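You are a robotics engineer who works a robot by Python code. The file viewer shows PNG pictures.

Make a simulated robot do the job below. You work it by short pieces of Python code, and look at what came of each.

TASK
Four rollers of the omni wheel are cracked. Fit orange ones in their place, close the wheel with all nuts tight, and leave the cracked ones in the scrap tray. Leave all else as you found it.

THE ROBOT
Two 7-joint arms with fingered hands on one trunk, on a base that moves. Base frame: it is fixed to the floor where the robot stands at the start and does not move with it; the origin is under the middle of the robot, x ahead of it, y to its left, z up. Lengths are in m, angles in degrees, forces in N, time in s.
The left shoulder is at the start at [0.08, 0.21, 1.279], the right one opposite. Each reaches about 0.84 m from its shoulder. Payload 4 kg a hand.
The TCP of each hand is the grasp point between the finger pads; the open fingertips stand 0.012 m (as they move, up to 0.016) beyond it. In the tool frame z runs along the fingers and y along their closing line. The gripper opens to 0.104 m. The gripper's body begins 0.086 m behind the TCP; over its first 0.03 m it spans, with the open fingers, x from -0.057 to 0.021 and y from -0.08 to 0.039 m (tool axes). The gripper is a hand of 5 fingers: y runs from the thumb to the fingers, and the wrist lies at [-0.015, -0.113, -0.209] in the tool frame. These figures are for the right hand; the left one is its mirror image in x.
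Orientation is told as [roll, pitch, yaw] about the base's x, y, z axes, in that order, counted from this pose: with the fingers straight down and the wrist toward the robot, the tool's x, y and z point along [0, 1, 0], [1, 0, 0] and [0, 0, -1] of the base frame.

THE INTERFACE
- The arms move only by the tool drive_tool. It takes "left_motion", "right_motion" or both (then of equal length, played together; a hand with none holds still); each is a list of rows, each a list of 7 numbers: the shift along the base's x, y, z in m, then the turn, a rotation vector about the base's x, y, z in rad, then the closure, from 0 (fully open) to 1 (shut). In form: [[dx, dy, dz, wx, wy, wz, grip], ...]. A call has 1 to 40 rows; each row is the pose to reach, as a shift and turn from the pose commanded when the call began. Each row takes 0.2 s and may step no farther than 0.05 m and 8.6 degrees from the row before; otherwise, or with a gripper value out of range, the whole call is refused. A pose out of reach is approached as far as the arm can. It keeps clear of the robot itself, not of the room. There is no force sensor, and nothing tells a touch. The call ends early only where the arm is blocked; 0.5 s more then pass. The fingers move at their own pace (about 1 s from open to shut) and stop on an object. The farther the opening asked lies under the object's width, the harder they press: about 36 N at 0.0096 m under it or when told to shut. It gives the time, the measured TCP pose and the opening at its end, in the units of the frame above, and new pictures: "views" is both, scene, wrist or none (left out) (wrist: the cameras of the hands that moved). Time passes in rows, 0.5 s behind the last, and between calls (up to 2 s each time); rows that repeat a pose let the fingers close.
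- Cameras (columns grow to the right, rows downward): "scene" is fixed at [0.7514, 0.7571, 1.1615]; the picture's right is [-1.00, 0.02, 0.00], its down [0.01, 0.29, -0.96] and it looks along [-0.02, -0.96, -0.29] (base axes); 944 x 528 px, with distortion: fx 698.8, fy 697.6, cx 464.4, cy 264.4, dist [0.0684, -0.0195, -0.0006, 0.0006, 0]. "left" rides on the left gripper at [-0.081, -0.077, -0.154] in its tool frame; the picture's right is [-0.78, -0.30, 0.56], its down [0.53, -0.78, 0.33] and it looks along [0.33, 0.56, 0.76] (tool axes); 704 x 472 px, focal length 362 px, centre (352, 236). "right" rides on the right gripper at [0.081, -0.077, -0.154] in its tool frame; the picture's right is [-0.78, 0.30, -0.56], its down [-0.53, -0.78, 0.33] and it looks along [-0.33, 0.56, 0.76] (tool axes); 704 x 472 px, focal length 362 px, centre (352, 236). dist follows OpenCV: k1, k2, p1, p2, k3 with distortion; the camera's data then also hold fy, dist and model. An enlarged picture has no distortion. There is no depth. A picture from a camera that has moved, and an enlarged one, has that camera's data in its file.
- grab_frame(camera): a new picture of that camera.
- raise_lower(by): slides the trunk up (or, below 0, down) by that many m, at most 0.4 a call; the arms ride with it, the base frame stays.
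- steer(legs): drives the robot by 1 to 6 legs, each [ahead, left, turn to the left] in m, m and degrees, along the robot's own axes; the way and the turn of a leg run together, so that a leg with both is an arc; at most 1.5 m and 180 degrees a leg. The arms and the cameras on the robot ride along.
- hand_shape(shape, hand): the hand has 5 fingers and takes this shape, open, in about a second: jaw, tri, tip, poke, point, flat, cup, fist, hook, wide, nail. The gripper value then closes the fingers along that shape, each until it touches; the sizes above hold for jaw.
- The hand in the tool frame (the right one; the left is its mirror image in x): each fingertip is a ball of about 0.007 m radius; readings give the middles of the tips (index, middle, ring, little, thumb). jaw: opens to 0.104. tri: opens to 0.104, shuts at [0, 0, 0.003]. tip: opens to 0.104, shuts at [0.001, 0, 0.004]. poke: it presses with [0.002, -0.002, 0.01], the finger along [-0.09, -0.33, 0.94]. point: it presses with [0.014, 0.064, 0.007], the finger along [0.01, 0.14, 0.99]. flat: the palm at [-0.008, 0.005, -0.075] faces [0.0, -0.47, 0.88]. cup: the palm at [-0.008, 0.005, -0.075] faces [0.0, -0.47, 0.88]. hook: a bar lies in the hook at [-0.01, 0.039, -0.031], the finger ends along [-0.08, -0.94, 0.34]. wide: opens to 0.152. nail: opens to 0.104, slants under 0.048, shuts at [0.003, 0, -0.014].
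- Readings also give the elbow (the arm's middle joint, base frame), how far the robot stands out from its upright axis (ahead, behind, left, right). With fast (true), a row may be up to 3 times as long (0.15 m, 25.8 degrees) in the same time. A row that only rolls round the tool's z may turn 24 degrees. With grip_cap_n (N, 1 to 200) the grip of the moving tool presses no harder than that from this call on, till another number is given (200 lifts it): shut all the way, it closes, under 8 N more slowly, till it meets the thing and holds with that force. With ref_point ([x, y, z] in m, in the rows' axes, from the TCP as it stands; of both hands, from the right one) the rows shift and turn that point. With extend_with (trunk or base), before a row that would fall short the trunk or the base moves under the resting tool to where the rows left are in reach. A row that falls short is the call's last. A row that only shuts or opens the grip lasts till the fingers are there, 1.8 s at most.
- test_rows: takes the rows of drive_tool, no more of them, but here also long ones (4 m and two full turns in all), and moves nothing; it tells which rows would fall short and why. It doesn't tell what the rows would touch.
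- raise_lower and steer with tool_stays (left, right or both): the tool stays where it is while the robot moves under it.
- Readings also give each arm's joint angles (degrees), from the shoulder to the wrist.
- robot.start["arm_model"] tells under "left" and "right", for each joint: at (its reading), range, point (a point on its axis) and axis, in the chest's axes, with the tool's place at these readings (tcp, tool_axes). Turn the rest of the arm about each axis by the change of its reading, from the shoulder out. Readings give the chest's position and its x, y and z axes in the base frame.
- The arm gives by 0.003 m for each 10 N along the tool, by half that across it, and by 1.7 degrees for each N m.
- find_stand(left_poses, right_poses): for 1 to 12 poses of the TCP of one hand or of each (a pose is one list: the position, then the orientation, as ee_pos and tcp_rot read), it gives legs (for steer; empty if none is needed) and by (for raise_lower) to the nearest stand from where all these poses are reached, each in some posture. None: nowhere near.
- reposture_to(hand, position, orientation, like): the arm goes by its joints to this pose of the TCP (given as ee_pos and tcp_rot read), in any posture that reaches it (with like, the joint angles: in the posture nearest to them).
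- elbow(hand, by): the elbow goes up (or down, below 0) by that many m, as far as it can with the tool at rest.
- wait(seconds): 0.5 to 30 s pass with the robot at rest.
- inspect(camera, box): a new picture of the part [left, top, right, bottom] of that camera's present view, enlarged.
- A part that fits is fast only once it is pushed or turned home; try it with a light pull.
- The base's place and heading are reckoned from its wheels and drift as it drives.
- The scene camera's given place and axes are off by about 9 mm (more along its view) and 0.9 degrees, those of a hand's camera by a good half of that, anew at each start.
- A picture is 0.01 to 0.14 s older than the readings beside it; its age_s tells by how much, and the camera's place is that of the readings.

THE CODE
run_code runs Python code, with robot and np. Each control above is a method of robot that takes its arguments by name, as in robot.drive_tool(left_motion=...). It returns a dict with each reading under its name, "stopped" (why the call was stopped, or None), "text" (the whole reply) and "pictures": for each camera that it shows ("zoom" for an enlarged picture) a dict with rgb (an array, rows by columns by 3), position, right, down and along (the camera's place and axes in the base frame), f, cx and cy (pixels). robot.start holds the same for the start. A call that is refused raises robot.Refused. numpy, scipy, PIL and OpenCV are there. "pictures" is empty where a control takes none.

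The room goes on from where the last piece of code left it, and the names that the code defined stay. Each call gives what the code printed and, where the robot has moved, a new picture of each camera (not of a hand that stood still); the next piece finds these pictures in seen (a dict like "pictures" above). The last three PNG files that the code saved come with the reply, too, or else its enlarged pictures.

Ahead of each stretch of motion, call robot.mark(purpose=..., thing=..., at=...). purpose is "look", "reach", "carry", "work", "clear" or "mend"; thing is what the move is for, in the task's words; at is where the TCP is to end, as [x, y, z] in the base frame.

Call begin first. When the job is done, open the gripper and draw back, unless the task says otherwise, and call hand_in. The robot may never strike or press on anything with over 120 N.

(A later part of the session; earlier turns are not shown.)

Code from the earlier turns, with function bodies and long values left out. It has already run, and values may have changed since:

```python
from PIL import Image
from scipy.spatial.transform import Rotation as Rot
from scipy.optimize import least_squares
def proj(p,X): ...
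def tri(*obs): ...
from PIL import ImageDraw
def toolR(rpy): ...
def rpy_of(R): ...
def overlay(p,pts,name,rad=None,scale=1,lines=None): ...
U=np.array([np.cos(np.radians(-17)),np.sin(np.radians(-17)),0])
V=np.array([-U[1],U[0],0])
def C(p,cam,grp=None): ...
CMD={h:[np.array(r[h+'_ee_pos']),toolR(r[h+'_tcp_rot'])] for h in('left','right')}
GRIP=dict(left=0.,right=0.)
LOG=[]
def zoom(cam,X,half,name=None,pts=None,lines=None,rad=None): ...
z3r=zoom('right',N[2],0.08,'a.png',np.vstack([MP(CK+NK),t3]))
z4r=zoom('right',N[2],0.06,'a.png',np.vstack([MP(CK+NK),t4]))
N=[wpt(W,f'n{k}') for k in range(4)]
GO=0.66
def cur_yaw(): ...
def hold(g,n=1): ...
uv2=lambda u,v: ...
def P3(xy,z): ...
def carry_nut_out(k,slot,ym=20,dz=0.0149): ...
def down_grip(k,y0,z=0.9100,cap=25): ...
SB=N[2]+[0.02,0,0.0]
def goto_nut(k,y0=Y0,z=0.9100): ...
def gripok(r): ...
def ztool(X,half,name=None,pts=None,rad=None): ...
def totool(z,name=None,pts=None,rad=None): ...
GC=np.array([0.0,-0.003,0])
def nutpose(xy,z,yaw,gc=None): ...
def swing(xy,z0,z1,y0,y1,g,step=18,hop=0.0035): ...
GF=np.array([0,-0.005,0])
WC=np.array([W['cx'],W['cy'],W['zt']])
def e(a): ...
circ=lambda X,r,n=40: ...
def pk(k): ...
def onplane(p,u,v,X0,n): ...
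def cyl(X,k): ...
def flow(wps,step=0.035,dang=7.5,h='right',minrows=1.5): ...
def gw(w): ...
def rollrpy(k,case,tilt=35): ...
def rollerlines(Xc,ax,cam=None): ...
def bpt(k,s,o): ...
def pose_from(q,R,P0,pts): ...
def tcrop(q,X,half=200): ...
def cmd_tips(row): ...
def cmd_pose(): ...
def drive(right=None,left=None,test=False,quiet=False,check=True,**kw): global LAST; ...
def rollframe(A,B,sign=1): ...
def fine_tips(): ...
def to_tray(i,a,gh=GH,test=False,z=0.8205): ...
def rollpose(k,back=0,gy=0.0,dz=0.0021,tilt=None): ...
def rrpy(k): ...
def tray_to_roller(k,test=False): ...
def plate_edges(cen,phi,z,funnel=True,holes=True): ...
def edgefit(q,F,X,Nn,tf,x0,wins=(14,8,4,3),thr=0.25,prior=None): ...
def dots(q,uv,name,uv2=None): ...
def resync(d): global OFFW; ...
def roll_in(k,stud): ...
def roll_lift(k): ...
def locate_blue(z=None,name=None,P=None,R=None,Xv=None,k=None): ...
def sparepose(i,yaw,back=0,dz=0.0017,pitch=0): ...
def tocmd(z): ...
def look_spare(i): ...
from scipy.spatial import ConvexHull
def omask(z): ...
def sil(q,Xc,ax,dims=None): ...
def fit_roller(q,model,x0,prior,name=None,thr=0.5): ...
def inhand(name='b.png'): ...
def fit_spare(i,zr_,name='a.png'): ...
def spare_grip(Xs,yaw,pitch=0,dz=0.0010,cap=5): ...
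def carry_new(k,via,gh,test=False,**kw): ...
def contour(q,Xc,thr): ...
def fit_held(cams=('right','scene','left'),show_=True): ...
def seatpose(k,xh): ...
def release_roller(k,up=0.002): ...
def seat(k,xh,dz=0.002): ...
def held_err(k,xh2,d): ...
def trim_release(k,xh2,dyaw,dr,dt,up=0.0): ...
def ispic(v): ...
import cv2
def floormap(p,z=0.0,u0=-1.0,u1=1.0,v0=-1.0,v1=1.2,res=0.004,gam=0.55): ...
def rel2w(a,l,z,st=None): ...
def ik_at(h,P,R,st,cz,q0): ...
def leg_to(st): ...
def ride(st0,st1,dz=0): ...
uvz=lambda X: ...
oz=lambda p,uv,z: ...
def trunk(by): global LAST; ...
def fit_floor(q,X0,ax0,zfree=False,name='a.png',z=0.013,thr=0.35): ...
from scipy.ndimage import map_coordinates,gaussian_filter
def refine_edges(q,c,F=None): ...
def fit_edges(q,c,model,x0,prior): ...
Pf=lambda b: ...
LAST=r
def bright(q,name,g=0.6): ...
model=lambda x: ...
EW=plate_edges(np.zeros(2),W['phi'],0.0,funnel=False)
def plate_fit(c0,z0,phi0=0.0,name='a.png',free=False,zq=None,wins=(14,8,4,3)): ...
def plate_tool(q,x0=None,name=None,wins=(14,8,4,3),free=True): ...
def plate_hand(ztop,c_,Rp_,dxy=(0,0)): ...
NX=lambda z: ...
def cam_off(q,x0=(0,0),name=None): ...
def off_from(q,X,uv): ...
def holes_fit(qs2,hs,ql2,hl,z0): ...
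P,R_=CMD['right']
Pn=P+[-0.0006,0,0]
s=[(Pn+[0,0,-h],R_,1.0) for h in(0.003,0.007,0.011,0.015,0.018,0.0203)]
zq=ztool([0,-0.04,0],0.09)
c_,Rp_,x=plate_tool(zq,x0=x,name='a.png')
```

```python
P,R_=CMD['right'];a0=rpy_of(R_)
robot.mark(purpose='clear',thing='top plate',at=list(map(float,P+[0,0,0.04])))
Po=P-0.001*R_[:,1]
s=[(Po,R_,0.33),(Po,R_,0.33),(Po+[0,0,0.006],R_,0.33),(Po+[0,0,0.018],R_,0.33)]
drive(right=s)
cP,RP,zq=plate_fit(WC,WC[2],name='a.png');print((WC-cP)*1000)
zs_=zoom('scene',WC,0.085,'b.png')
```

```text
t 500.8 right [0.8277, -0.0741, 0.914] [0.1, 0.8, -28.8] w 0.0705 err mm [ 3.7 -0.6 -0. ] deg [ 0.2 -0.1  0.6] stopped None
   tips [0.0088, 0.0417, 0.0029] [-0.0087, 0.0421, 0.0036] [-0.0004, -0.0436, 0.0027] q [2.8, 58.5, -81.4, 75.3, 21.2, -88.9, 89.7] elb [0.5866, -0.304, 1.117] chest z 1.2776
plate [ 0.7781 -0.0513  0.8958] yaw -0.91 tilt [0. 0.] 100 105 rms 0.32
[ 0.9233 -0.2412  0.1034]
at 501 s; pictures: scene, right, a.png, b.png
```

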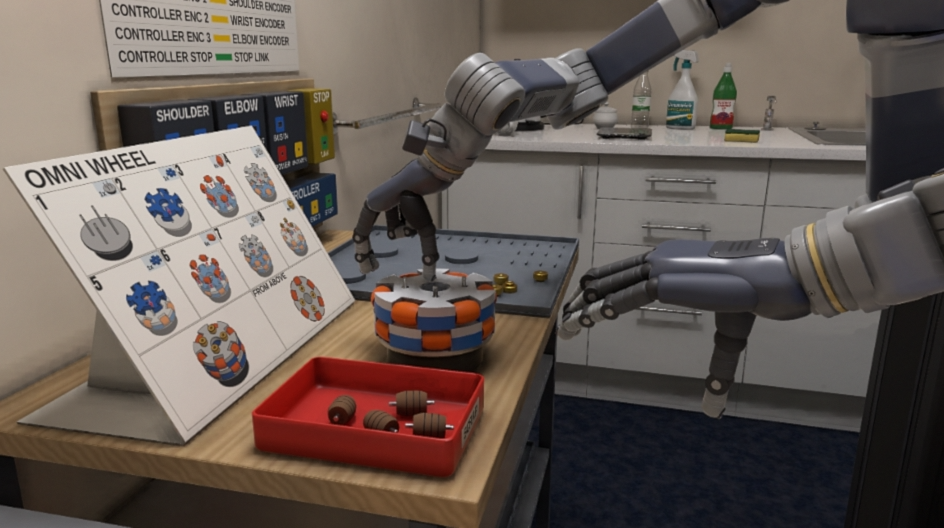

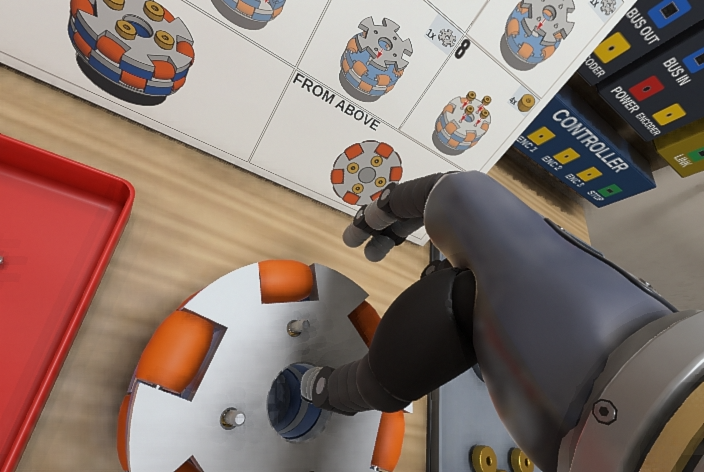

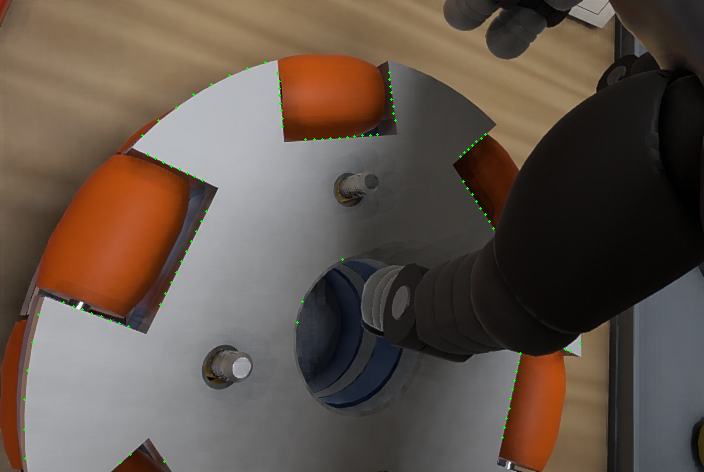

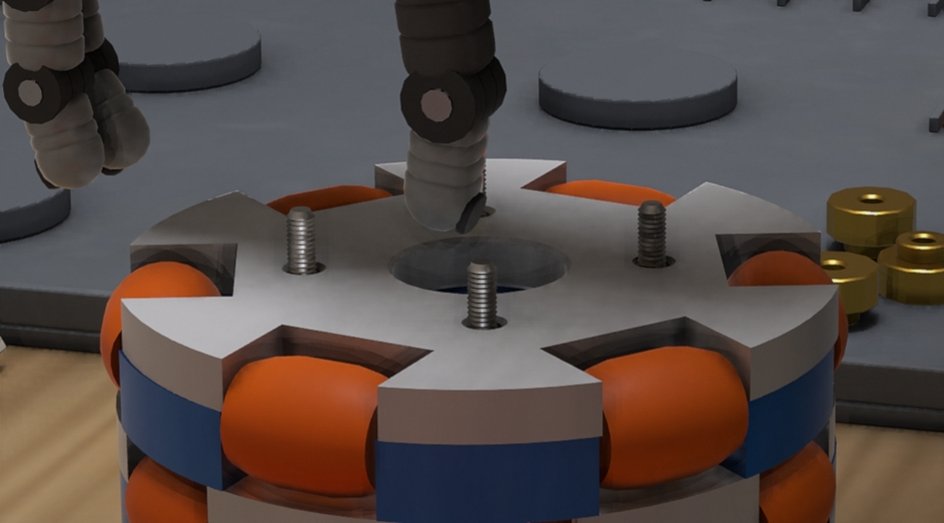

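```python
NA=np.array([0.692,-0.278,0.8205]);YA=131
Pn_,Rn_=nutpose(NA,0.8205+0.022,YA,GF)
robot.mark(purpose='reach',thing='nut',at=list(map(float,nutpose(NA,0.819,YA,GF)[0])))
P,R_=CMD['right']
s=flow([(P+[-0.002,-0.006,0.022],[0,0,-24],0.36),(np.array([0.775,-0.17,0.945]),[0,0,30],0.48),(np.array([0.705,-0.26,0.895]),[0,0,105],0.58),(Pn_,[0,0,YA],0.6)],step=0.035,dang=12)
drive(right=s,fast=True)
q=tocmd(zoom('right',NA,0.045));overlay(q,None,'a.png',lines=[circ(NA,0.012),circ(NA,0.003)])
zs_=zoom('scene',NA+[0,0,0.01],0.04,'b.png',lines=[circ(NA,0.012)])
```

```text
t 505.4 right [0.6925, -0.2762, 0.8418] [0.1, 0.0, 131.2] w 0.0427 err mm [ 3.8 -2.  -0.7] deg [-0.1  0.1  0.2] stopped None
   tips [0.0083, 0.0284, 0.0036] [-0.0096, 0.0276, 0.0039] [-0.0007, -0.029, 0.0027] q [38.6, 63.8, -98.1, 58.8, 103.2, -88.7, -122.0] elb [0.5043, -0.4435, 1.1487] chest z 1.2781
at 505 s; pictures: scene, right, a.png, b.png
```

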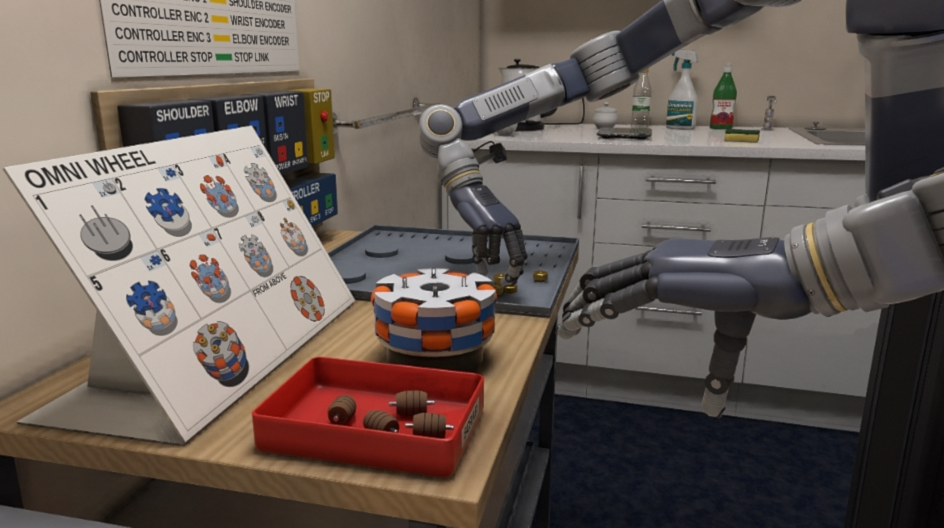

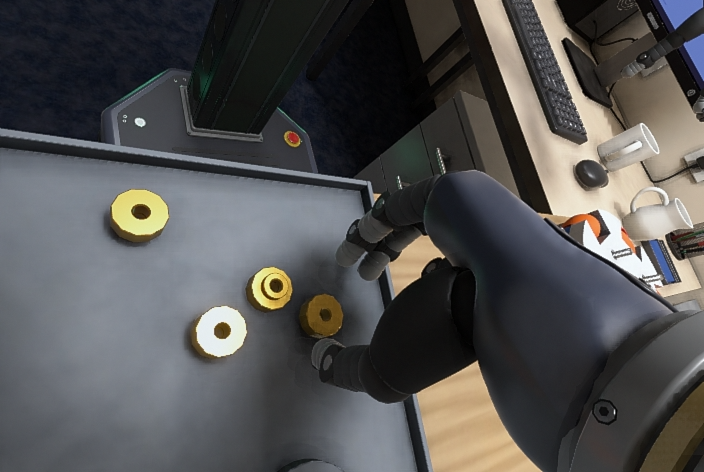

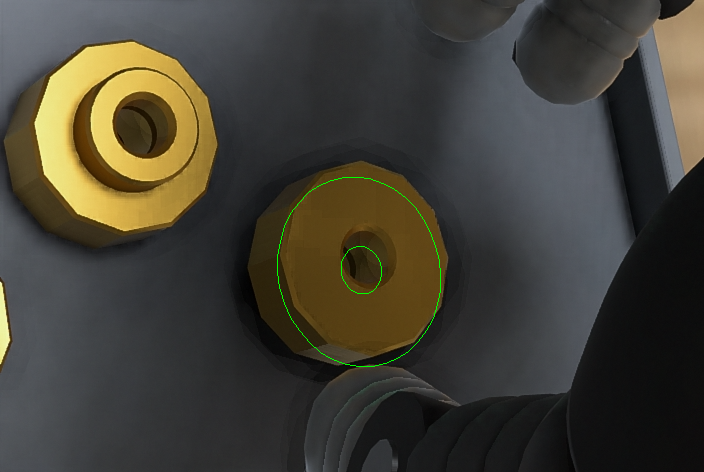

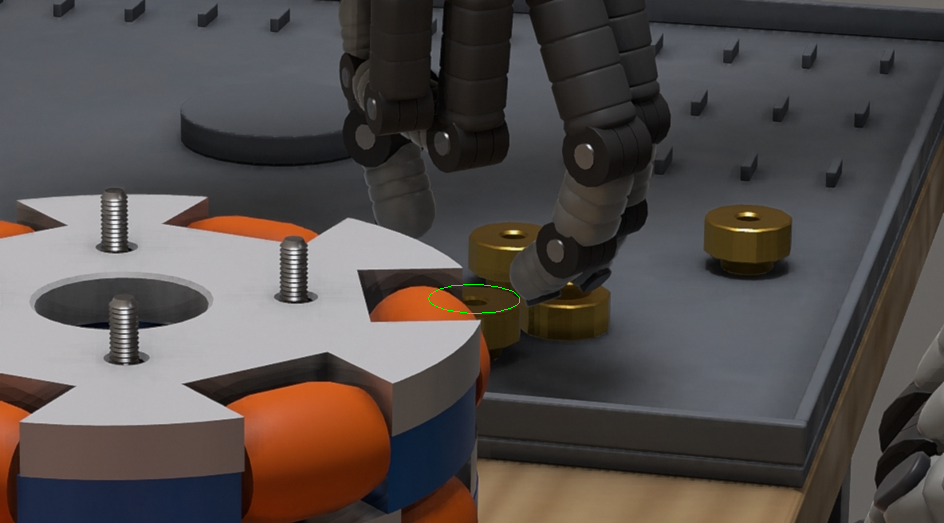

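```python
def ymask(q):
    im=gaussian_filter(np.asarray(q['rgb']).astype(float),(0.8,0.8,0));r,g,b=im[...,0],im[...,1],im[...,2]
    return ((g-b)/(r+12)>0.22)&((g-b)/(r-b+1e-3)>0.48)&(r>22)&(r>=g)
NR,NH,NC=0.0124,0.0105,0.0007
def nut_pts(c,Rm,ang,R=None,collar=False):
    R=R or NR;a=np.radians(ang+30*np.arange(12));ring=lambda r,z:np.c_[r*np.cos(a),r*np.sin(a),np.full(12,z)]
    L=[ring(R-NC,0),ring(R,-NC),ring(R,-NH+NC),ring(R-NC,-NH)]
    if collar:L.append(ring(0.0076,-0.015))
    return np.vstack(L)@Rm.T+c
def nut_contour(q,c):
    m=cv2.morphologyEx(ymask(q).astype(np.uint8),cv2.MORPH_OPEN,np.ones((3,3),np.uint8));m=cv2.morphologyEx(m,cv2.MORPH_CLOSE,np.ones((3,3),np.uint8))
    u,v=proj(q,np.array(c))[0];rr=0.019*q['f']/((np.array(c)-q['position'])@q['along']);yy,xx=np.mgrid[:m.shape[0],:m.shape[1]];m[(xx-u)**2+(yy-v)**2>rr**2]=0
    n,lab=cv2.connectedComponents(m);w=lab[(xx-u)**2+(yy-v)**2<(rr*0.5)**2];w=w[w>0]
    if not len(w):return np.zeros((0,2))
    cs,_=cv2.findContours((lab==np.bincount(w).argmax()).astype(np.uint8),cv2.RETR_EXTERNAL,cv2.CHAIN_APPROX_NONE);c=max(cs,key=len)[:,0].astype(float)
    hull=ConvexHull(c).equations;c=c[(c@hull[:,:2].T+hull[:,2]).max(1)>-1.5][::2]
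    im=(np.asarray(q['rgb']).astype(float)/255);return refine_edges(q,c,gaussian_filter(im[...,0]+im[...,1]-2*im[...,2],0.8))
def fit_nut(q,c0,R0=np.eye(3),prior=(.003,.003,.002,1e-4,1e-4),name=None,Rfree=False,collar=False,quiet=False,ct=None):
    """c0: centre of the head's flat face; R0: nut frame (z out of that face)"""
    c0=np.array(c0,float);ct=nut_contour(q,c0-0.005*R0[:,2]) if ct is None else ct;pr=np.r_[prior,100,0.001 if Rfree else 1e-6];best=None
    Rm=lambda x:R0@Rot.from_rotvec([x[3],x[4],0]).as_matrix()
    for a0 in(0,10,20):
        x0=np.r_[0,0,0,0,0,a0,0]
        def f(x):
            E=ConvexHull(proj(q,nut_pts(c0+x[:3],Rm(x),x[5],NR+x[6],collar))).equations;return np.r_[(ct@E[:,:2].T+E[:,2]).max(1),(x-x0)/pr]
        x=x0.copy()
        for fs in(8,2,0.8):s=least_squares(f,x,loss='cauchy',f_scale=fs,x_scale=np.r_[pr[:5],5,pr[6]]);x=s.x
        if best is None or s.cost<best.cost:best=s
    x=best.x;r_=best.fun[:len(ct)];inl=np.abs(r_)<1.3;c=c0+x[:3]
    if name:
        V_=nut_pts(c,Rm(x),x[5],NR+x[6]);overlay(q,c,name,lines=[np.vstack([V_[:12],V_[:1]]),np.vstack([V_[24:36],V_[24:25]])])
        im=Image.open(name);d_=ImageDraw.Draw(im)
        for u,v in ct[inl]:d_.point([u,v],fill=(255,0,255))
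        im.save(name)
    if not quiet:print('nut',c.round(4),'tilt',np.degrees(x[3:5]).round(1),'corner at %.1f'%(x[5]%30),'R %.4f'%(NR+x[6]),inl.sum(),len(ct),'rms %.2f'%np.sqrt((r_[inl]**2).mean()))
    return c,Rm(x),x[5]%30
ims=[]
for zz in(z3r,z4r):
    qq=C(zz,'right');F=np.asarray(qq['rgb']).astype(float);F=F.min(2)
    x,ni,n,rms,uv=edgefit(qq,F,*EW,lambda x,X:X+WC+x[:3],np.zeros(3),prior=np.array([.002,.002,.002]),thr=0.15);print(x*1000,ni,n,rms)
    qq=dict(qq,position=np.array(qq['position'])-x)
    for k in range(4):
        try: fit_nut(qq,N[k],prior=(.002,.002,1e-5,1e-4,1e-4),Rfree=True,name='b.png' if k==1 else None)
        except Exception as ex:print(k,ex)
fit_nut(q,NA,name='a.png')
```

```text
[ 1.1991  0.112  -0.1823] 61 67 0.43767531510381125
nut [ 0.8149 -0.0494  0.9107] tilt [-0.  0.] corner at 3.2 R 0.0123 74 131 rms 0.28
nut [ 0.7768 -0.0156  0.9107] tilt [0. 0.] corner at 3.4 R 0.0124 152 171 rms 0.38
nut [ 0.7429 -0.0538  0.9107] tilt [0. 0.] corner at 3.2 R 0.0125 138 151 rms 0.28
nut [ 0.7811 -0.0875  0.9107] tilt [-0.  0.] corner at 4.9 R 0.0124 102 140 rms 0.34
[ 0.152   0.7984 -0.3423] 30 36 0.4542203319269329
code149:35: RuntimeWarning: Mean of empty slice.
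  if not quiet:print('nut',c.round(4),'tilt',np.degrees(x[3:5]).round(1),'corner at %.1f'%(x[5]%30),'R %.4f'%(NR+x[6]),inl.sum(),len(ct),'rms %.2f'%np.sqrt((r_[inl]**2).mean()))
numpy/_core/_methods.py:144: RuntimeWarning: invalid value encountered in scalar divide
  ret = ret.dtype.type(ret / rcount)
nut [ 0.8149 -0.0494  0.9107] tilt [0. 0.] corner at 0.0 R 0.0124 0 0 rms nan
nut [ 0.7772 -0.0156  0.9107] tilt [0. 0.] corner at 3.3 R 0.0124 137 200 rms 0.25
nut [ 0.7431 -0.0538  0.9107] tilt [0. 0.] corner at 3.4 R 0.0126 160 173 rms 0.30
nut [ 0.7815 -0.0874  0.9107] tilt [0. 0.] corner at 4.0 R 0.0122 77 141 rms 0.25
nut [ 0.6907 -0.277   0.8219] tilt [-0.  0.] corner at 7.5 R 0.0124 224 229 rms 0.34
at 505 s; pictures: b.png, a.png
```

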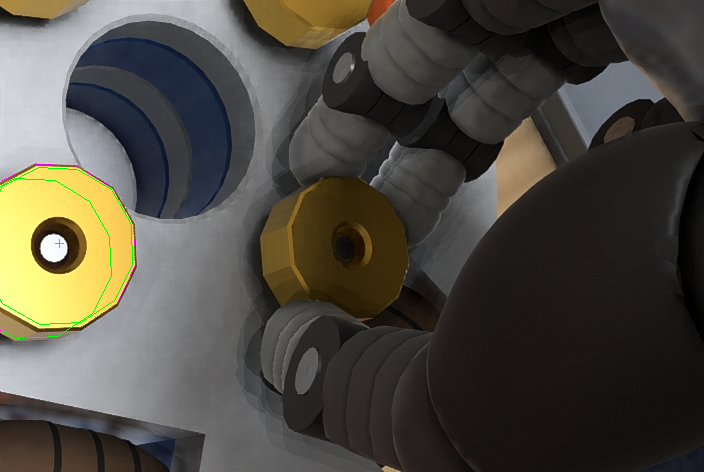

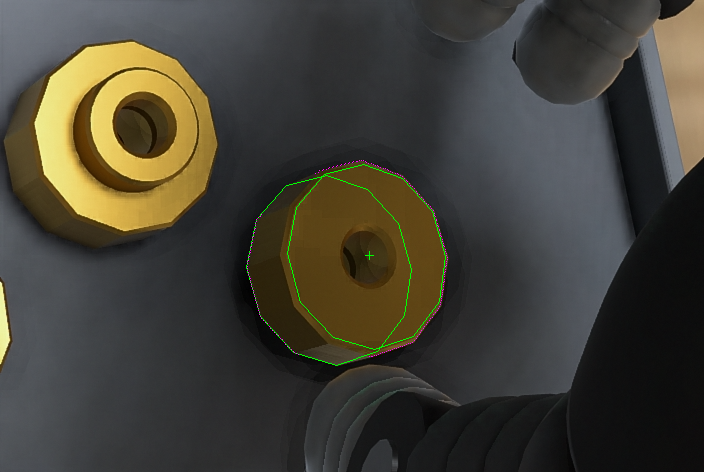

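```python
cA,_,aA=fit_nut(q,NA)
qa=tocmd(zoom('right',np.array([0.66,-0.31,0.82]),0.075))
cB,_,aB=fit_nut(qa,np.array([0.677,-0.335,0.8215]),name='c.png');cD,_,aD=fit_nut(qa,np.array([0.610,-0.348,0.8215]))
GP=np.array([0,-0.004,0])
def pick_nut(c,yaw,cap=12,deep=0.0018):
    Pg,Rg=nutpose(c,c[2]-deep,yaw,GP);P0,R0_=CMD['right'];y0=cur_yaw();y0+=360*round((yaw-y0)/360);g=GRIP['right']
    s=[(Pg+(P0-Pg)*np.array([a,a,b]),toolR([0,0,yaw+(y0-yaw)*a]),g) for a,b in((0.5,0.75),(0.1,0.42),(0,0.12),(0,0))]+[(Pg,Rg,1.0)]
    return drive(right=s,grip_cap_n=cap)
def nut_inhand(name='a.png',c0=(0,-0.004,-0.0015)):
    qt=ztool([0,-0.003,0.002],0.04);c,Rm,a=fit_nut(qt,np.array(c0),np.diag([1.,-1,-1]),prior=(.002,.002,.002,.06,.06),name=name);return c,Rm,a
pick_nut(cA,141)
c_,Rm_,a_=nut_inhand()
```

```text
nut [ 0.6907 -0.277   0.8219] tilt [-0.  0.] corner at 7.5 R 0.0124 224 229 rms 0.34
nut [ 0.6762 -0.3336  0.82  ] tilt [-0.  0.] corner at 2.3 R 0.0124 110 139 rms 0.35
nut [ 0.609  -0.3496  0.8204] tilt [0. 0.] corner at 4.0 R 0.0124 133 178 rms 0.43
t 508.0 right [0.6922, -0.2747, 0.8198] [0.1, 0.0, 141.0] w 0.0152 err mm [ 4.7 -0.2 -0.3] deg [-0.1  0.1  0. ] stopped None
   tips [0.0089, 0.0119, 0.0049] [-0.0085, 0.0119, 0.0047] [0.0001, -0.0212, 0.0029] q [33.3, 62.9, -99.8, 52.7, 102.1, -90.3, -131.7] elb [0.5297, -0.4232, 1.142] chest z 1.2785
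nut [ 0.0005 -0.003  -0.0011] tilt [1. 0.] corner at 18.0 R 0.0124 207 233 rms 0.31
at 508 s; pictures: scene, right, c.png, a.png
```

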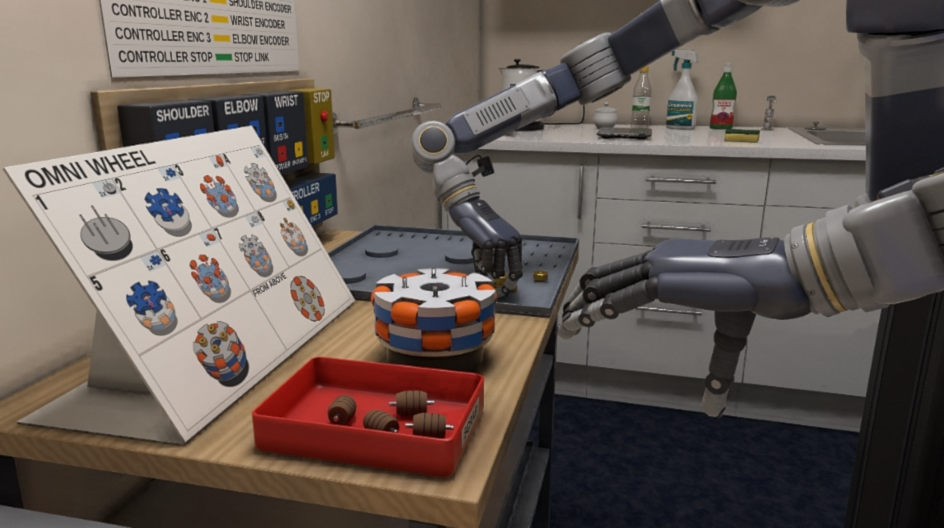

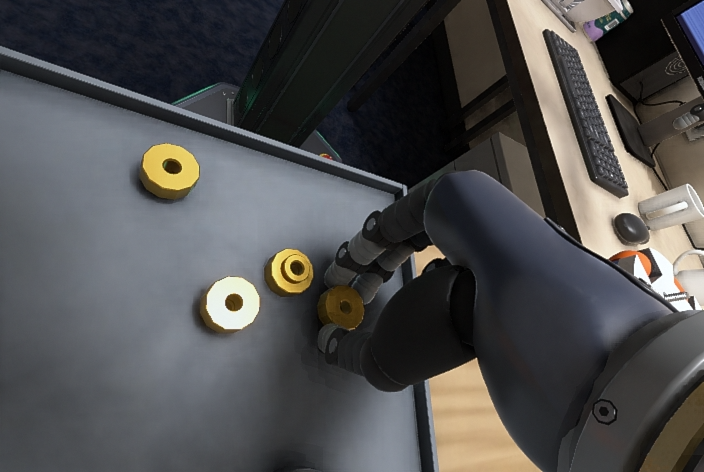

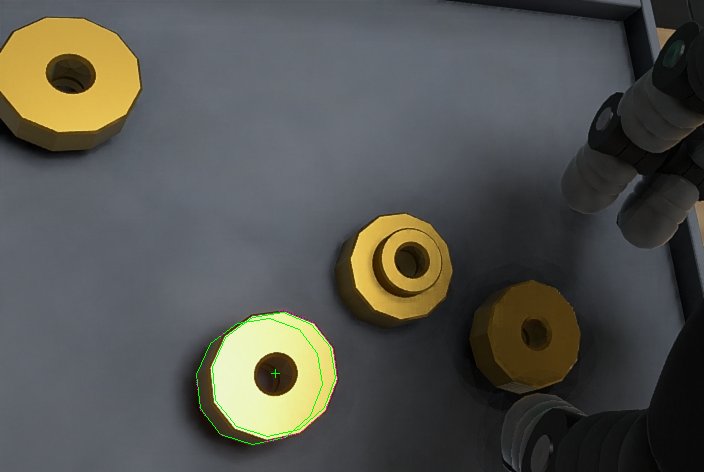

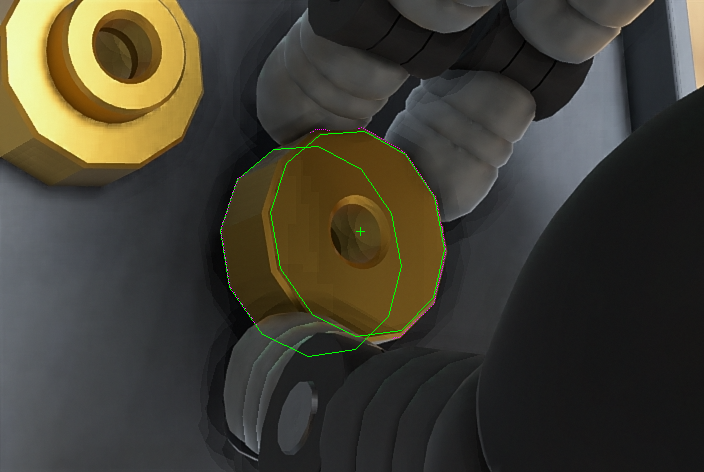

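```python
def carry_nut(k,c_,yaw,via=None):
    Rg=toolR([0,0,yaw]);Pe=P3(N[k][:2],0.9275)-Rg@c_;P,R_=CMD['right'];y0=cur_yaw();y0+=360*round((yaw-y0)/360)
    robot.mark(purpose='carry',thing='nut',at=list(map(float,Pe-[0,0,0.012])))
    d=Pe-P;d[2]=0;L=np.linalg.norm(d);u=d/L;fy=lambda f:[0,0,y0+(yaw-y0)*f]
    Pw=P3((WC-0.12*u)[:2],0);Pw=P+u*((Pw-P)@u);Pw[2]=0.922
    s=flow([(P+[0,0,0.008],fy(0),1.0),(P+0.012*u+[0,0,0.035],fy(0.08),1.0),(Pw,fy(0.65),1.0),(Pe-0.018*u+[0,0,0.012],fy(0.97),1.0),(Pe,fy(1),1.0)],step=0.03,dang=7)
    return drive(right=s)
def locate_white(name=None):
    """hand true-CMD from the white plate, whose own offset on the studs is WOFF"""
    c,Rp,zq=plate_fit(WC+WOFF,WC[2],name=name,wins=(10,6,3));d=WC+WOFF-c;print('hand true-cmd',(d*1000).round(2));return d,zq
WOFF=np.array([-0.0006,0,0])
def side_views(k,c=None,Rm=None):
    X=P3(N[k][:2],0.912);zs=C(zoom('scene',X,0.03),'scene');zl=C(zoom('left',X,0.03),'left');return zs,zl
carry_nut(3,c_,141)
c_,Rm_,a_=nut_inhand()
d,zq=locate_white()
P,R_=CMD['right'];print('nut top - stud',((P+d+R_@c_-P3(N[3][:2],0.9275))*1000).round(2),'axis',(R_@Rm_[:,2]).round(3))
zs,zl=side_views(3);overlay(zs,None,'b.png');overlay(zl,None,'c.png')
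```

```text
t 511.2 right [0.7823, -0.0848, 0.9259] [0.1, 0.0, 141.0] w 0.0 err mm [ 3.2  0.4 -0.5] deg [-0.1  0.1  0. ] stopped None
   tips [0.0091, 0.0016, 0.0045] [-0.0085, 0.0022, 0.0032] [0.0, -0.0042, 0.0016] q [-0.5, 73.6, -86.7, 35.3, 111.1, -94.9, -116.4] elb [0.6248, -0.2958, 1.1928] chest z 1.2784
nut [-0.0067 -0.0037 -0.002 ] tilt [-0.1  0.1] corner at 2.7 R 0.0124 14 41 rms 0.35
plate [ 0.7772 -0.0513  0.8964] yaw -0.37 tilt [ 0. -0.] 101 102 rms 0.40
hand true-cmd [ 1.19 -0.27 -0.48]
nut top - stud [6.29 4.89 0.47] axis [ 0.001 -0.003  1.   ]
at 511 s; pictures: scene, right, a.png, b.png, c.png
```

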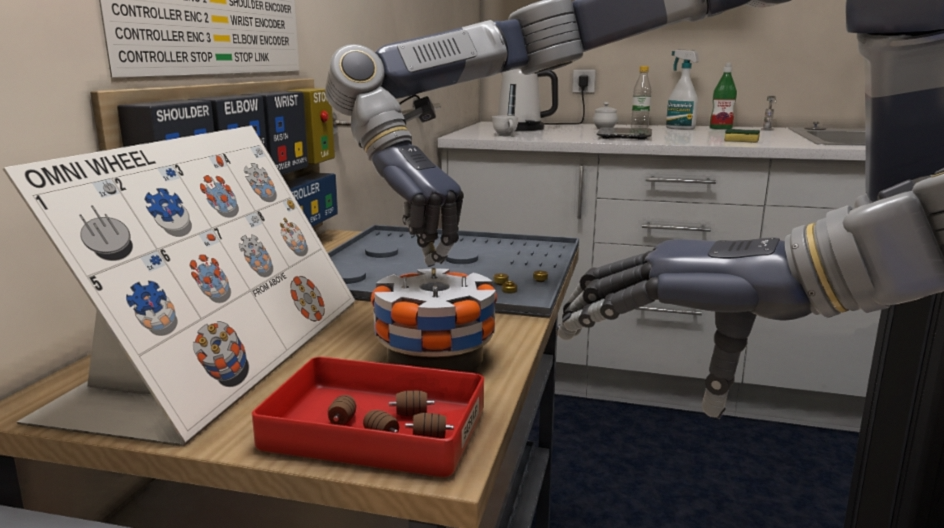

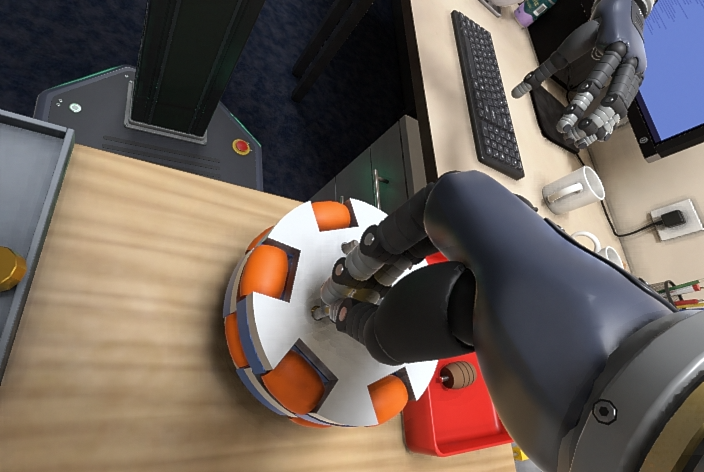

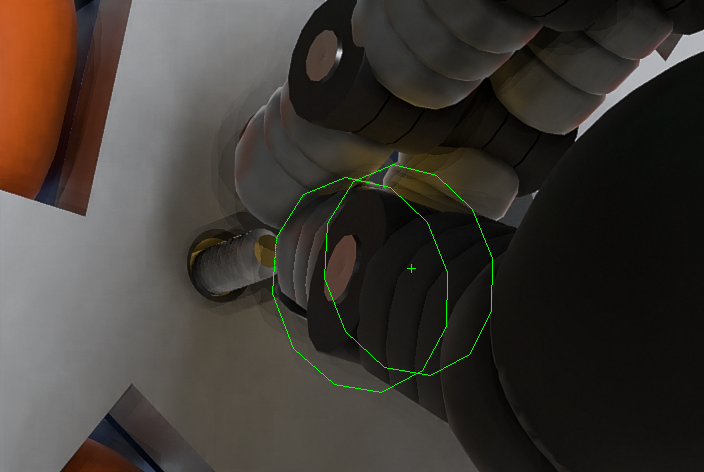

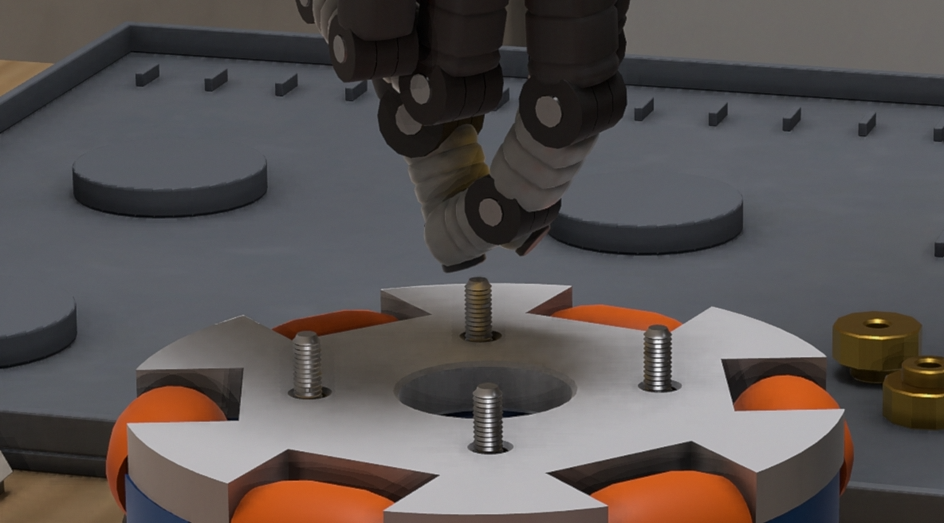

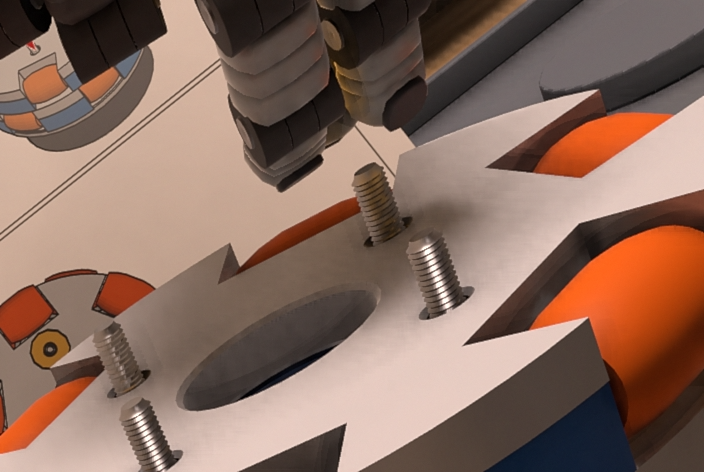

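```python
zs_=zoom('scene',np.array([0.68,-0.28,0.815]),0.10,'a.png')
zr_=zoom('right',np.array([0.69,-0.26,0.82]),0.07,'b.png')
zl_=zoom('left',np.array([0.68,-0.28,0.82]),0.10,'c.png')
print(LAST['text'])
```

```text
time: 511.2
left_ee_pos: [0.6091, 0.257, 0.9396]
left_tcp_rot: [-4.9, -25.0, -28.0]
left_grip_width: 0.1035
left_shape: jaw
left_fingertips: [[-0.0056, 0.0577, 0.0026], [0.0115, 0.0592, 0.0043], [0.0282, 0.0608, -0.0003], [0.0427, 0.0564, -0.0183], [0.0003, -0.0592, 0.0024]]
left_joint angles: [42.1, -19.4, 36.4, 117.6, 75.3, -101.5, -77.9]
left_elbow: [0.3256, 0.1145, 1.0004]
right_ee_pos: [0.7823, -0.0848, 0.9259]
right_tcp_rot: [0.1, 0.0, 141.0]
right_grip_width: 0.0
right_shape: tri
right_fingertips: [[0.0091, 0.0016, 0.0045], [-0.0085, 0.0022, 0.0032], [-0.0251, -0.0068, -0.0627], [-0.0367, -0.0066, -0.0685], [0.0, -0.0042, 0.0016]]
right_joint angles: [-0.5, 73.6, -86.7, 35.3, 111.1, -94.9, -116.4]
right_elbow: [0.6248, -0.2958, 1.1928]
right joints allow a turn about the tool's z of: [270.0, -60.0]
trunk travel left (down, up): [-0.653, 0.187]
robot x, y, heading: [0.3039, -0.005, -9.9]
stands out: [0.654, 0.27, 0.457, 0.293]
chest position: [0.3045, -0.0073, 1.2784]
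chest axes: [[0.9849, -0.1734, -0.002], [0.1734, 0.9849, -0.0004], [0.002, 0.0, 1.0]]
at 511 s; pictures: a.png, b.png, c.png
```

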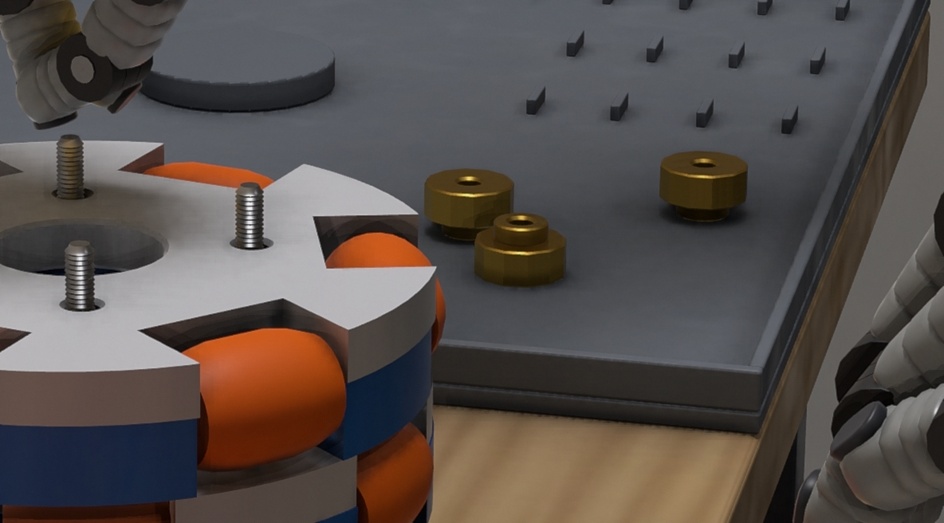

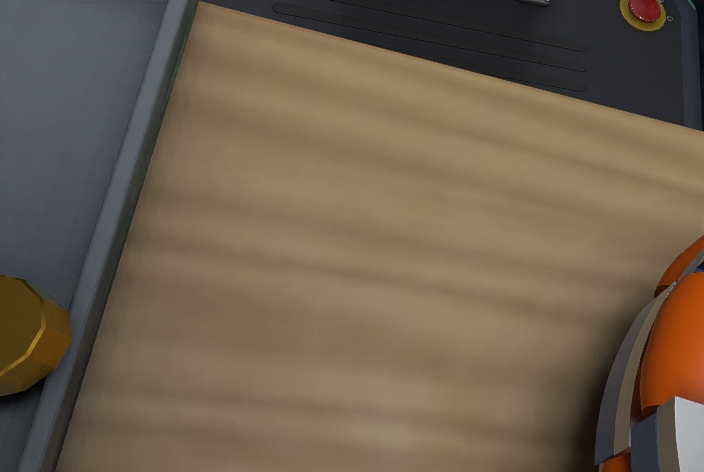

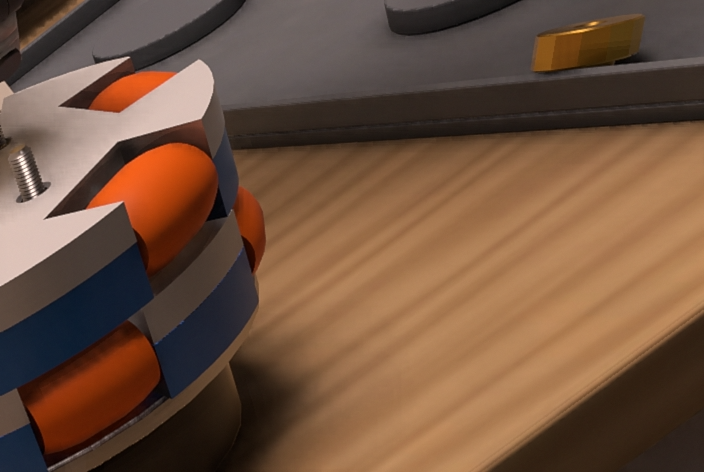

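```python
qr=tocmd(zr_);qr['position']=qr['position']+d;ql=C(zl_,'left')
# left camera offset from the studs
zl2=C(zoom('left',WC+[0,0,0.01],0.06),'left');overlay(zl2,NX(0.9085),'b.png')
print(tri((qr,5,335),(ql,589,40)),uvz(tri((qr,5,335),(ql,589,40))[0]))
X=tri((qr,5,335),(ql,589,40))[0]
zl3=C(zoom('left',X,0.03),'left');bright(zl3,'a.png',0.7)
print('rim',uvz(oz(qr,(197,2),0.818)),uvz(oz(qr,(55,470),0.818)),uvz(oz(qr,(170,2),0.818)),uvz(oz(qr,(25,470),0.818)))
```

```text
(array([ 0.7108, -0.233 ,  0.8193]), [0.0011, 0.0011]) [ 0.748 -0.015  0.819]
rim [ 0.658 -0.002  0.818] [0.775 0.001 0.818] [ 0.66  -0.007  0.818] [ 0.776 -0.004  0.818]
at 511 s; pictures: b.png, a.png
```

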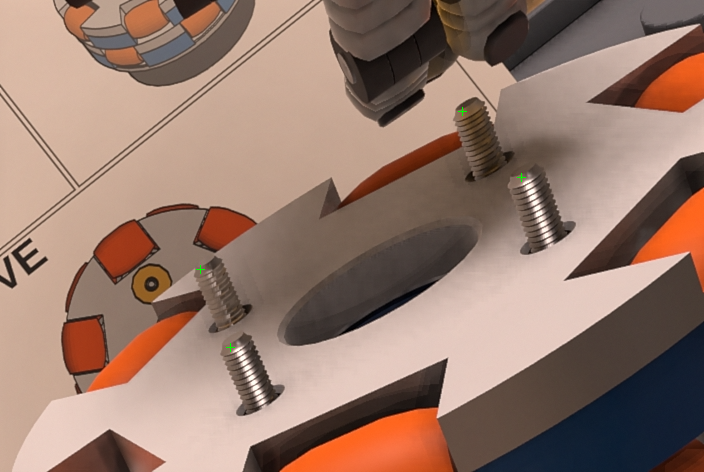

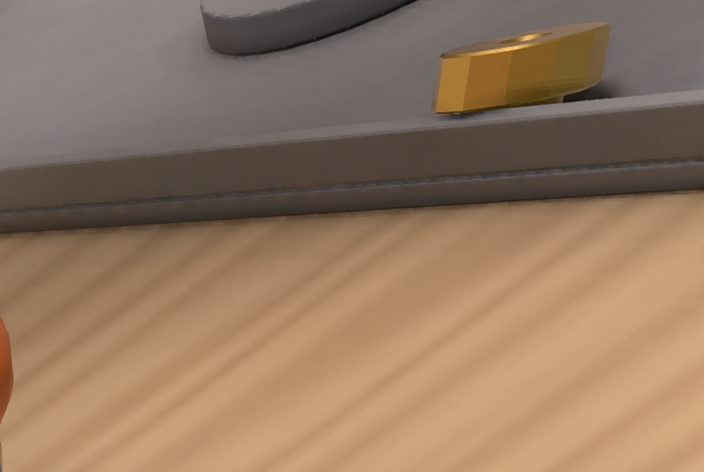

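```python
resync(d*np.array([0.5,1,1]))
XA=np.array([0.7105,-0.234,0.823])
robot.mark(purpose='mend',thing='nut that slipped onto the mat',at=[0.7105,-0.234,0.826])
P,R_=CMD['right']
s=flow([(P+[-0.012,-0.025,0.006],[0,0,132],0.8),(np.array([0.725,-0.20,0.915]),[0,0,95],0.6),(XA+[0,0,0.028],[0,0,73],0.55)],step=0.035,dang=7.5)
drive(right=s)
q=tocmd(zoom('right',XA,0.045));R0n=Rot.from_rotvec(np.radians(18)*U).as_matrix();print(R0n[:,2]@V)
cA,RA,aA=fit_nut(q,XA,R0n,prior=(.004,.004,.003,.2,.2),name='a.png',collar=True);print(uvz(cA),RA[:,2]@U,RA[:,2]@V)
zl_=zoom('left',XA,0.04,'b.png')
```

```text
t 513.9 right [0.714, -0.2351, 0.8508] [-0.1, -0.1, 73.2] w 0.0457 err mm [ 3.5 -1.1 -0.2] deg [ 0.1 -0.1  0.2] stopped None
   tips [0.0093, 0.0304, 0.0036] [-0.0083, 0.03, 0.0041] [-0.0001, -0.0309, 0.0031] q [56.5, 59.4, -102.3, 81.4, 95.3, -54.9, -66.3] elb [0.4304, -0.4749, 1.1272] chest z 1.2774
-0.3090169943749474
nut [ 0.7097 -0.2368  0.8229] tilt [5.1 0.9] corner at 17.8 R 0.0124 241 254 rms 0.45
[ 0.748 -0.019  0.823] 0.04050829823382404 -0.384801351989344
at 514 s; pictures: scene, right, a.png, b.png
```

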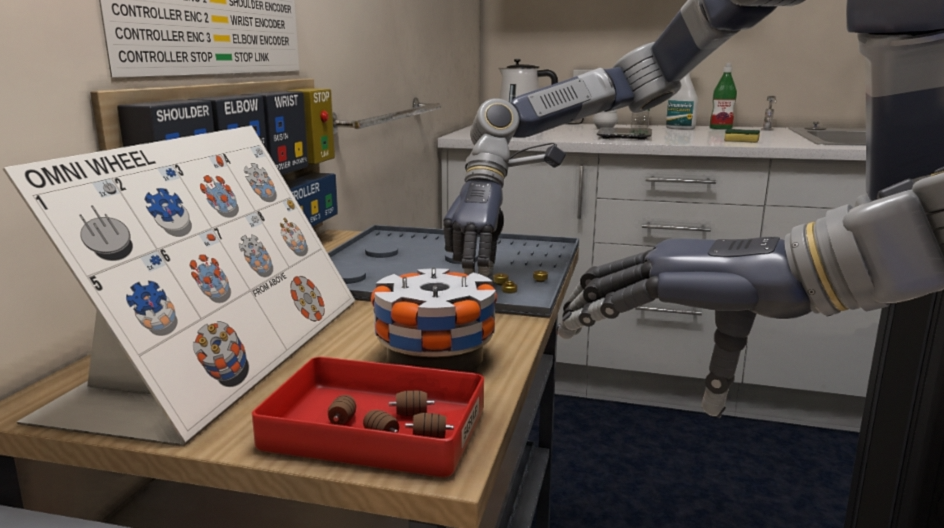

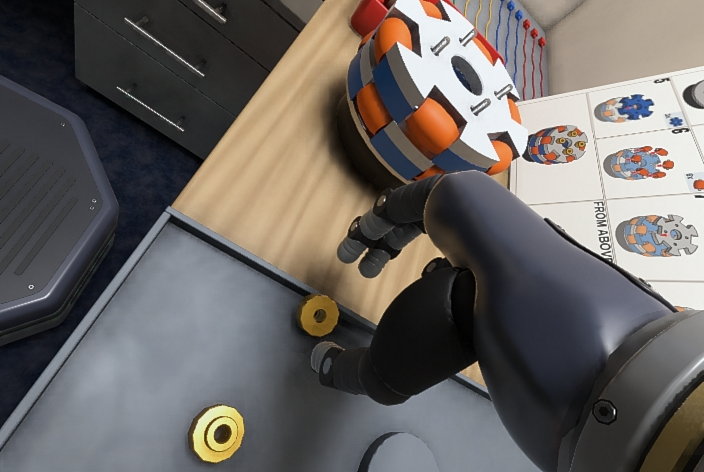

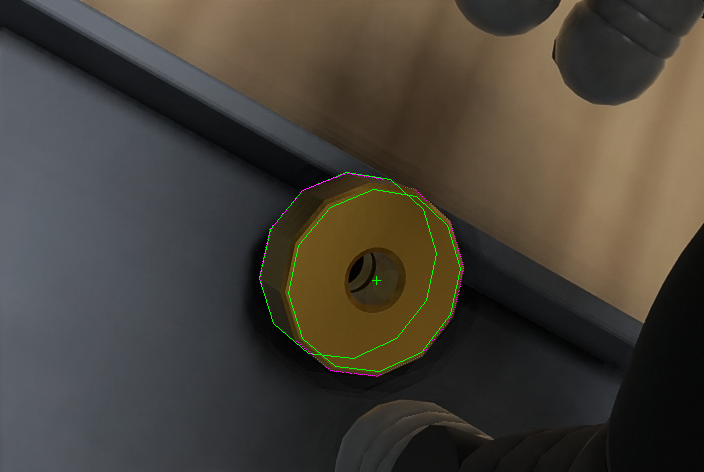

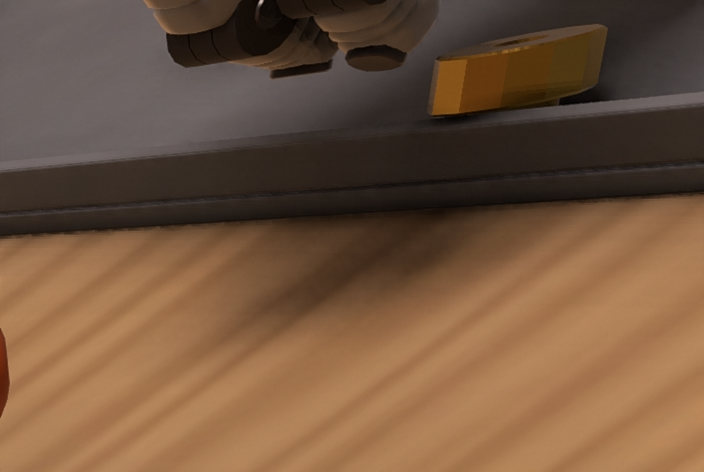

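```python
im=np.asarray(q['rgb']).astype(float)
for col in(120,220,560):
    pr_=im[:,col].mean(1);g_=np.gradient(gaussian_filter(pr_,1));idx=[i for i in range(2,470) if abs(g_[i])>1.5 and abs(g_[i])>=abs(g_[i-1]) and abs(g_[i])>=abs(g_[i+1])]
    print(col,[(i,round(g_[i],1)) for i in idx])
    for i in idx: print('   ',i,[uvz(oz(q,(col,i),z))[1] for z in(0.806,0.814,0.816,0.818)])
im2=Image.fromarray((255*(im/255)**0.6).astype('uint8'));im2.save('a.png')
```

```text
120 [(23, np.float64(-8.4)), (27, np.float64(4.3)), (48, np.float64(-5.4)), (53, np.float64(-11.0)), (56, np.float64(-9.6)), (91, np.float64(5.2)), (99, np.float64(3.3)), (105, np.float64(2.5)), (110, np.float64(2.5))]
    23 [np.float64(0.002), np.float64(-0.002), np.float64(-0.003), np.float64(-0.004)]
    27 [np.float64(0.001), np.float64(-0.003), np.float64(-0.004), np.float64(-0.005)]
    48 [np.float64(-0.001), np.float64(-0.005), np.float64(-0.006), np.float64(-0.007)]
    53 [np.float64(-0.002), np.float64(-0.006), np.float64(-0.007), np.float64(-0.008)]
    56 [np.float64(-0.002), np.float64(-0.006), np.float64(-0.007), np.float64(-0.008)]
    91 [np.float64(-0.007), np.float64(-0.01), np.float64(-0.011), np.float64(-0.012)]
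    99 [np.float64(-0.008), np.float64(-0.011), np.float64(-0.012), np.float64(-0.013)]
    105 [np.float64(-0.008), np.float64(-0.012), np.float64(-0.013), np.float64(-0.014)]
    110 [np.float64(-0.009), np.float64(-0.012), np.float64(-0.013), np.float64(-0.014)]
220 [(80, np.float64(-4.8)), (83, np.float64(4.4)), (105, np.float64(-4.2)), (109, np.float64(-8.3)), (112, np.float64(-9.5)), (147, np.float64(3.9)), (152, np.float64(2.7)), (156, np.float64(2.2)), (160, np.float64(2.0)), (165, np.float64(1.9))]
    80 [np.float64(0.002), np.float64(-0.002), np.float64(-0.003), np.float64(-0.004)]
    83 [np.float64(0.002), np.float64(-0.002), np.float64(-0.003), np.float64(-0.004)]
    105 [np.float64(-0.001), np.float64(-0.005), np.float64(-0.006), np.float64(-0.007)]
    109 [np.float64(-0.002), np.float64(-0.005), np.float64(-0.006), np.float64(-0.007)]
    112 [np.float64(-0.002), np.float64(-0.006), np.float64(-0.007), np.float64(-0.008)]
    147 [np.float64(-0.006), np.float64(-0.01), np.float64(-0.011), np.float64(-0.012)]
    152 [np.float64(-0.007), np.float64(-0.011), np.float64(-0.011), np.float64(-0.012)]
    156 [np.float64(-0.008), np.float64(-0.011), np.float64(-0.012), np.float64(-0.013)]
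    160 [np.float64(-0.008), np.float64(-0.012), np.float64(-0.012), np.float64(-0.013)]
    165 [np.float64(-0.009), np.float64(-0.012), np.float64(-0.013), np.float64(-0.014)]
560 [(5, np.float64(-1.9)), (28, np.float64(-11.2)), (33, np.float64(-4.0)), (42, np.float64(-2.1)), (73, np.float64(19.9)), (276, np.float64(-14.2)), (297, np.float64(-1.8)), (302, np.float64(-2.0)), (305, np.float64(-2.2)), (336, np.float64(-2.0)), (344, np.float64(1.5)), (349, np.float64(1.6)), (354, np.float64(2.0)), (359, np.float64(1.6)), (427, np.float64(-1.7)), (431, np.float64(-2.0)), (440, np.float64(2.4))]
    5 [np.float64(0.044), np.float64(0.038), np.float64(0.037), np.float64(0.036)]
    28 [np.float64(0.04), np.float64(0.035), np.float64(0.033), np.float64(0.032)]
    33 [np.float64(0.039), np.float64(0.034), np.float64(0.033), np.float64(0.031)]
    42 [np.float64(0.038), np.float64(0.033), np.float64(0.031), np.float64(0.03)]
    73 [np.float64(0.033), np.float64(0.028), np.float64(0.027), np.float64(0.025)]
    276 [np.float64(0.003), np.float64(-0.001), np.float64(-0.002), np.float64(-0.003)]
    297 [np.float64(0.0), np.float64(-0.004), np.float64(-0.005), np.float64(-0.006)]
    302 [np.float64(-0.001), np.float64(-0.004), np.float64(-0.005), np.float64(-0.006)]
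    305 [np.float64(-0.001), np.float64(-0.005), np.float64(-0.006), np.float64(-0.007)]
    336 [np.float64(-0.005), np.float64(-0.009), np.float64(-0.01), np.float64(-0.011)]
    344 [np.float64(-0.006), np.float64(-0.01), np.float64(-0.011), np.float64(-0.012)]
    349 [np.float64(-0.007), np.float64(-0.01), np.float64(-0.011), np.float64(-0.012)]
    354 [np.float64(-0.008), np.float64(-0.011), np.float64(-0.012), np.float64(-0.013)]
    359 [np.float64(-0.008), np.float64(-0.012), np.float64(-0.013), np.float64(-0.014)]
    427 [np.float64(-0.017), np.float64(-0.02), np.float64(-0.021), np.float64(-0.022)]
    431 [np.float64(-0.018), np.float64(-0.021), np.float64(-0.022), np.float64(-0.022)]
    440 [np.float64(-0.019), np.float64(-0.022), np.float64(-0.023), np.float64(-0.024)]
at 514 s; pictures: a.png
```

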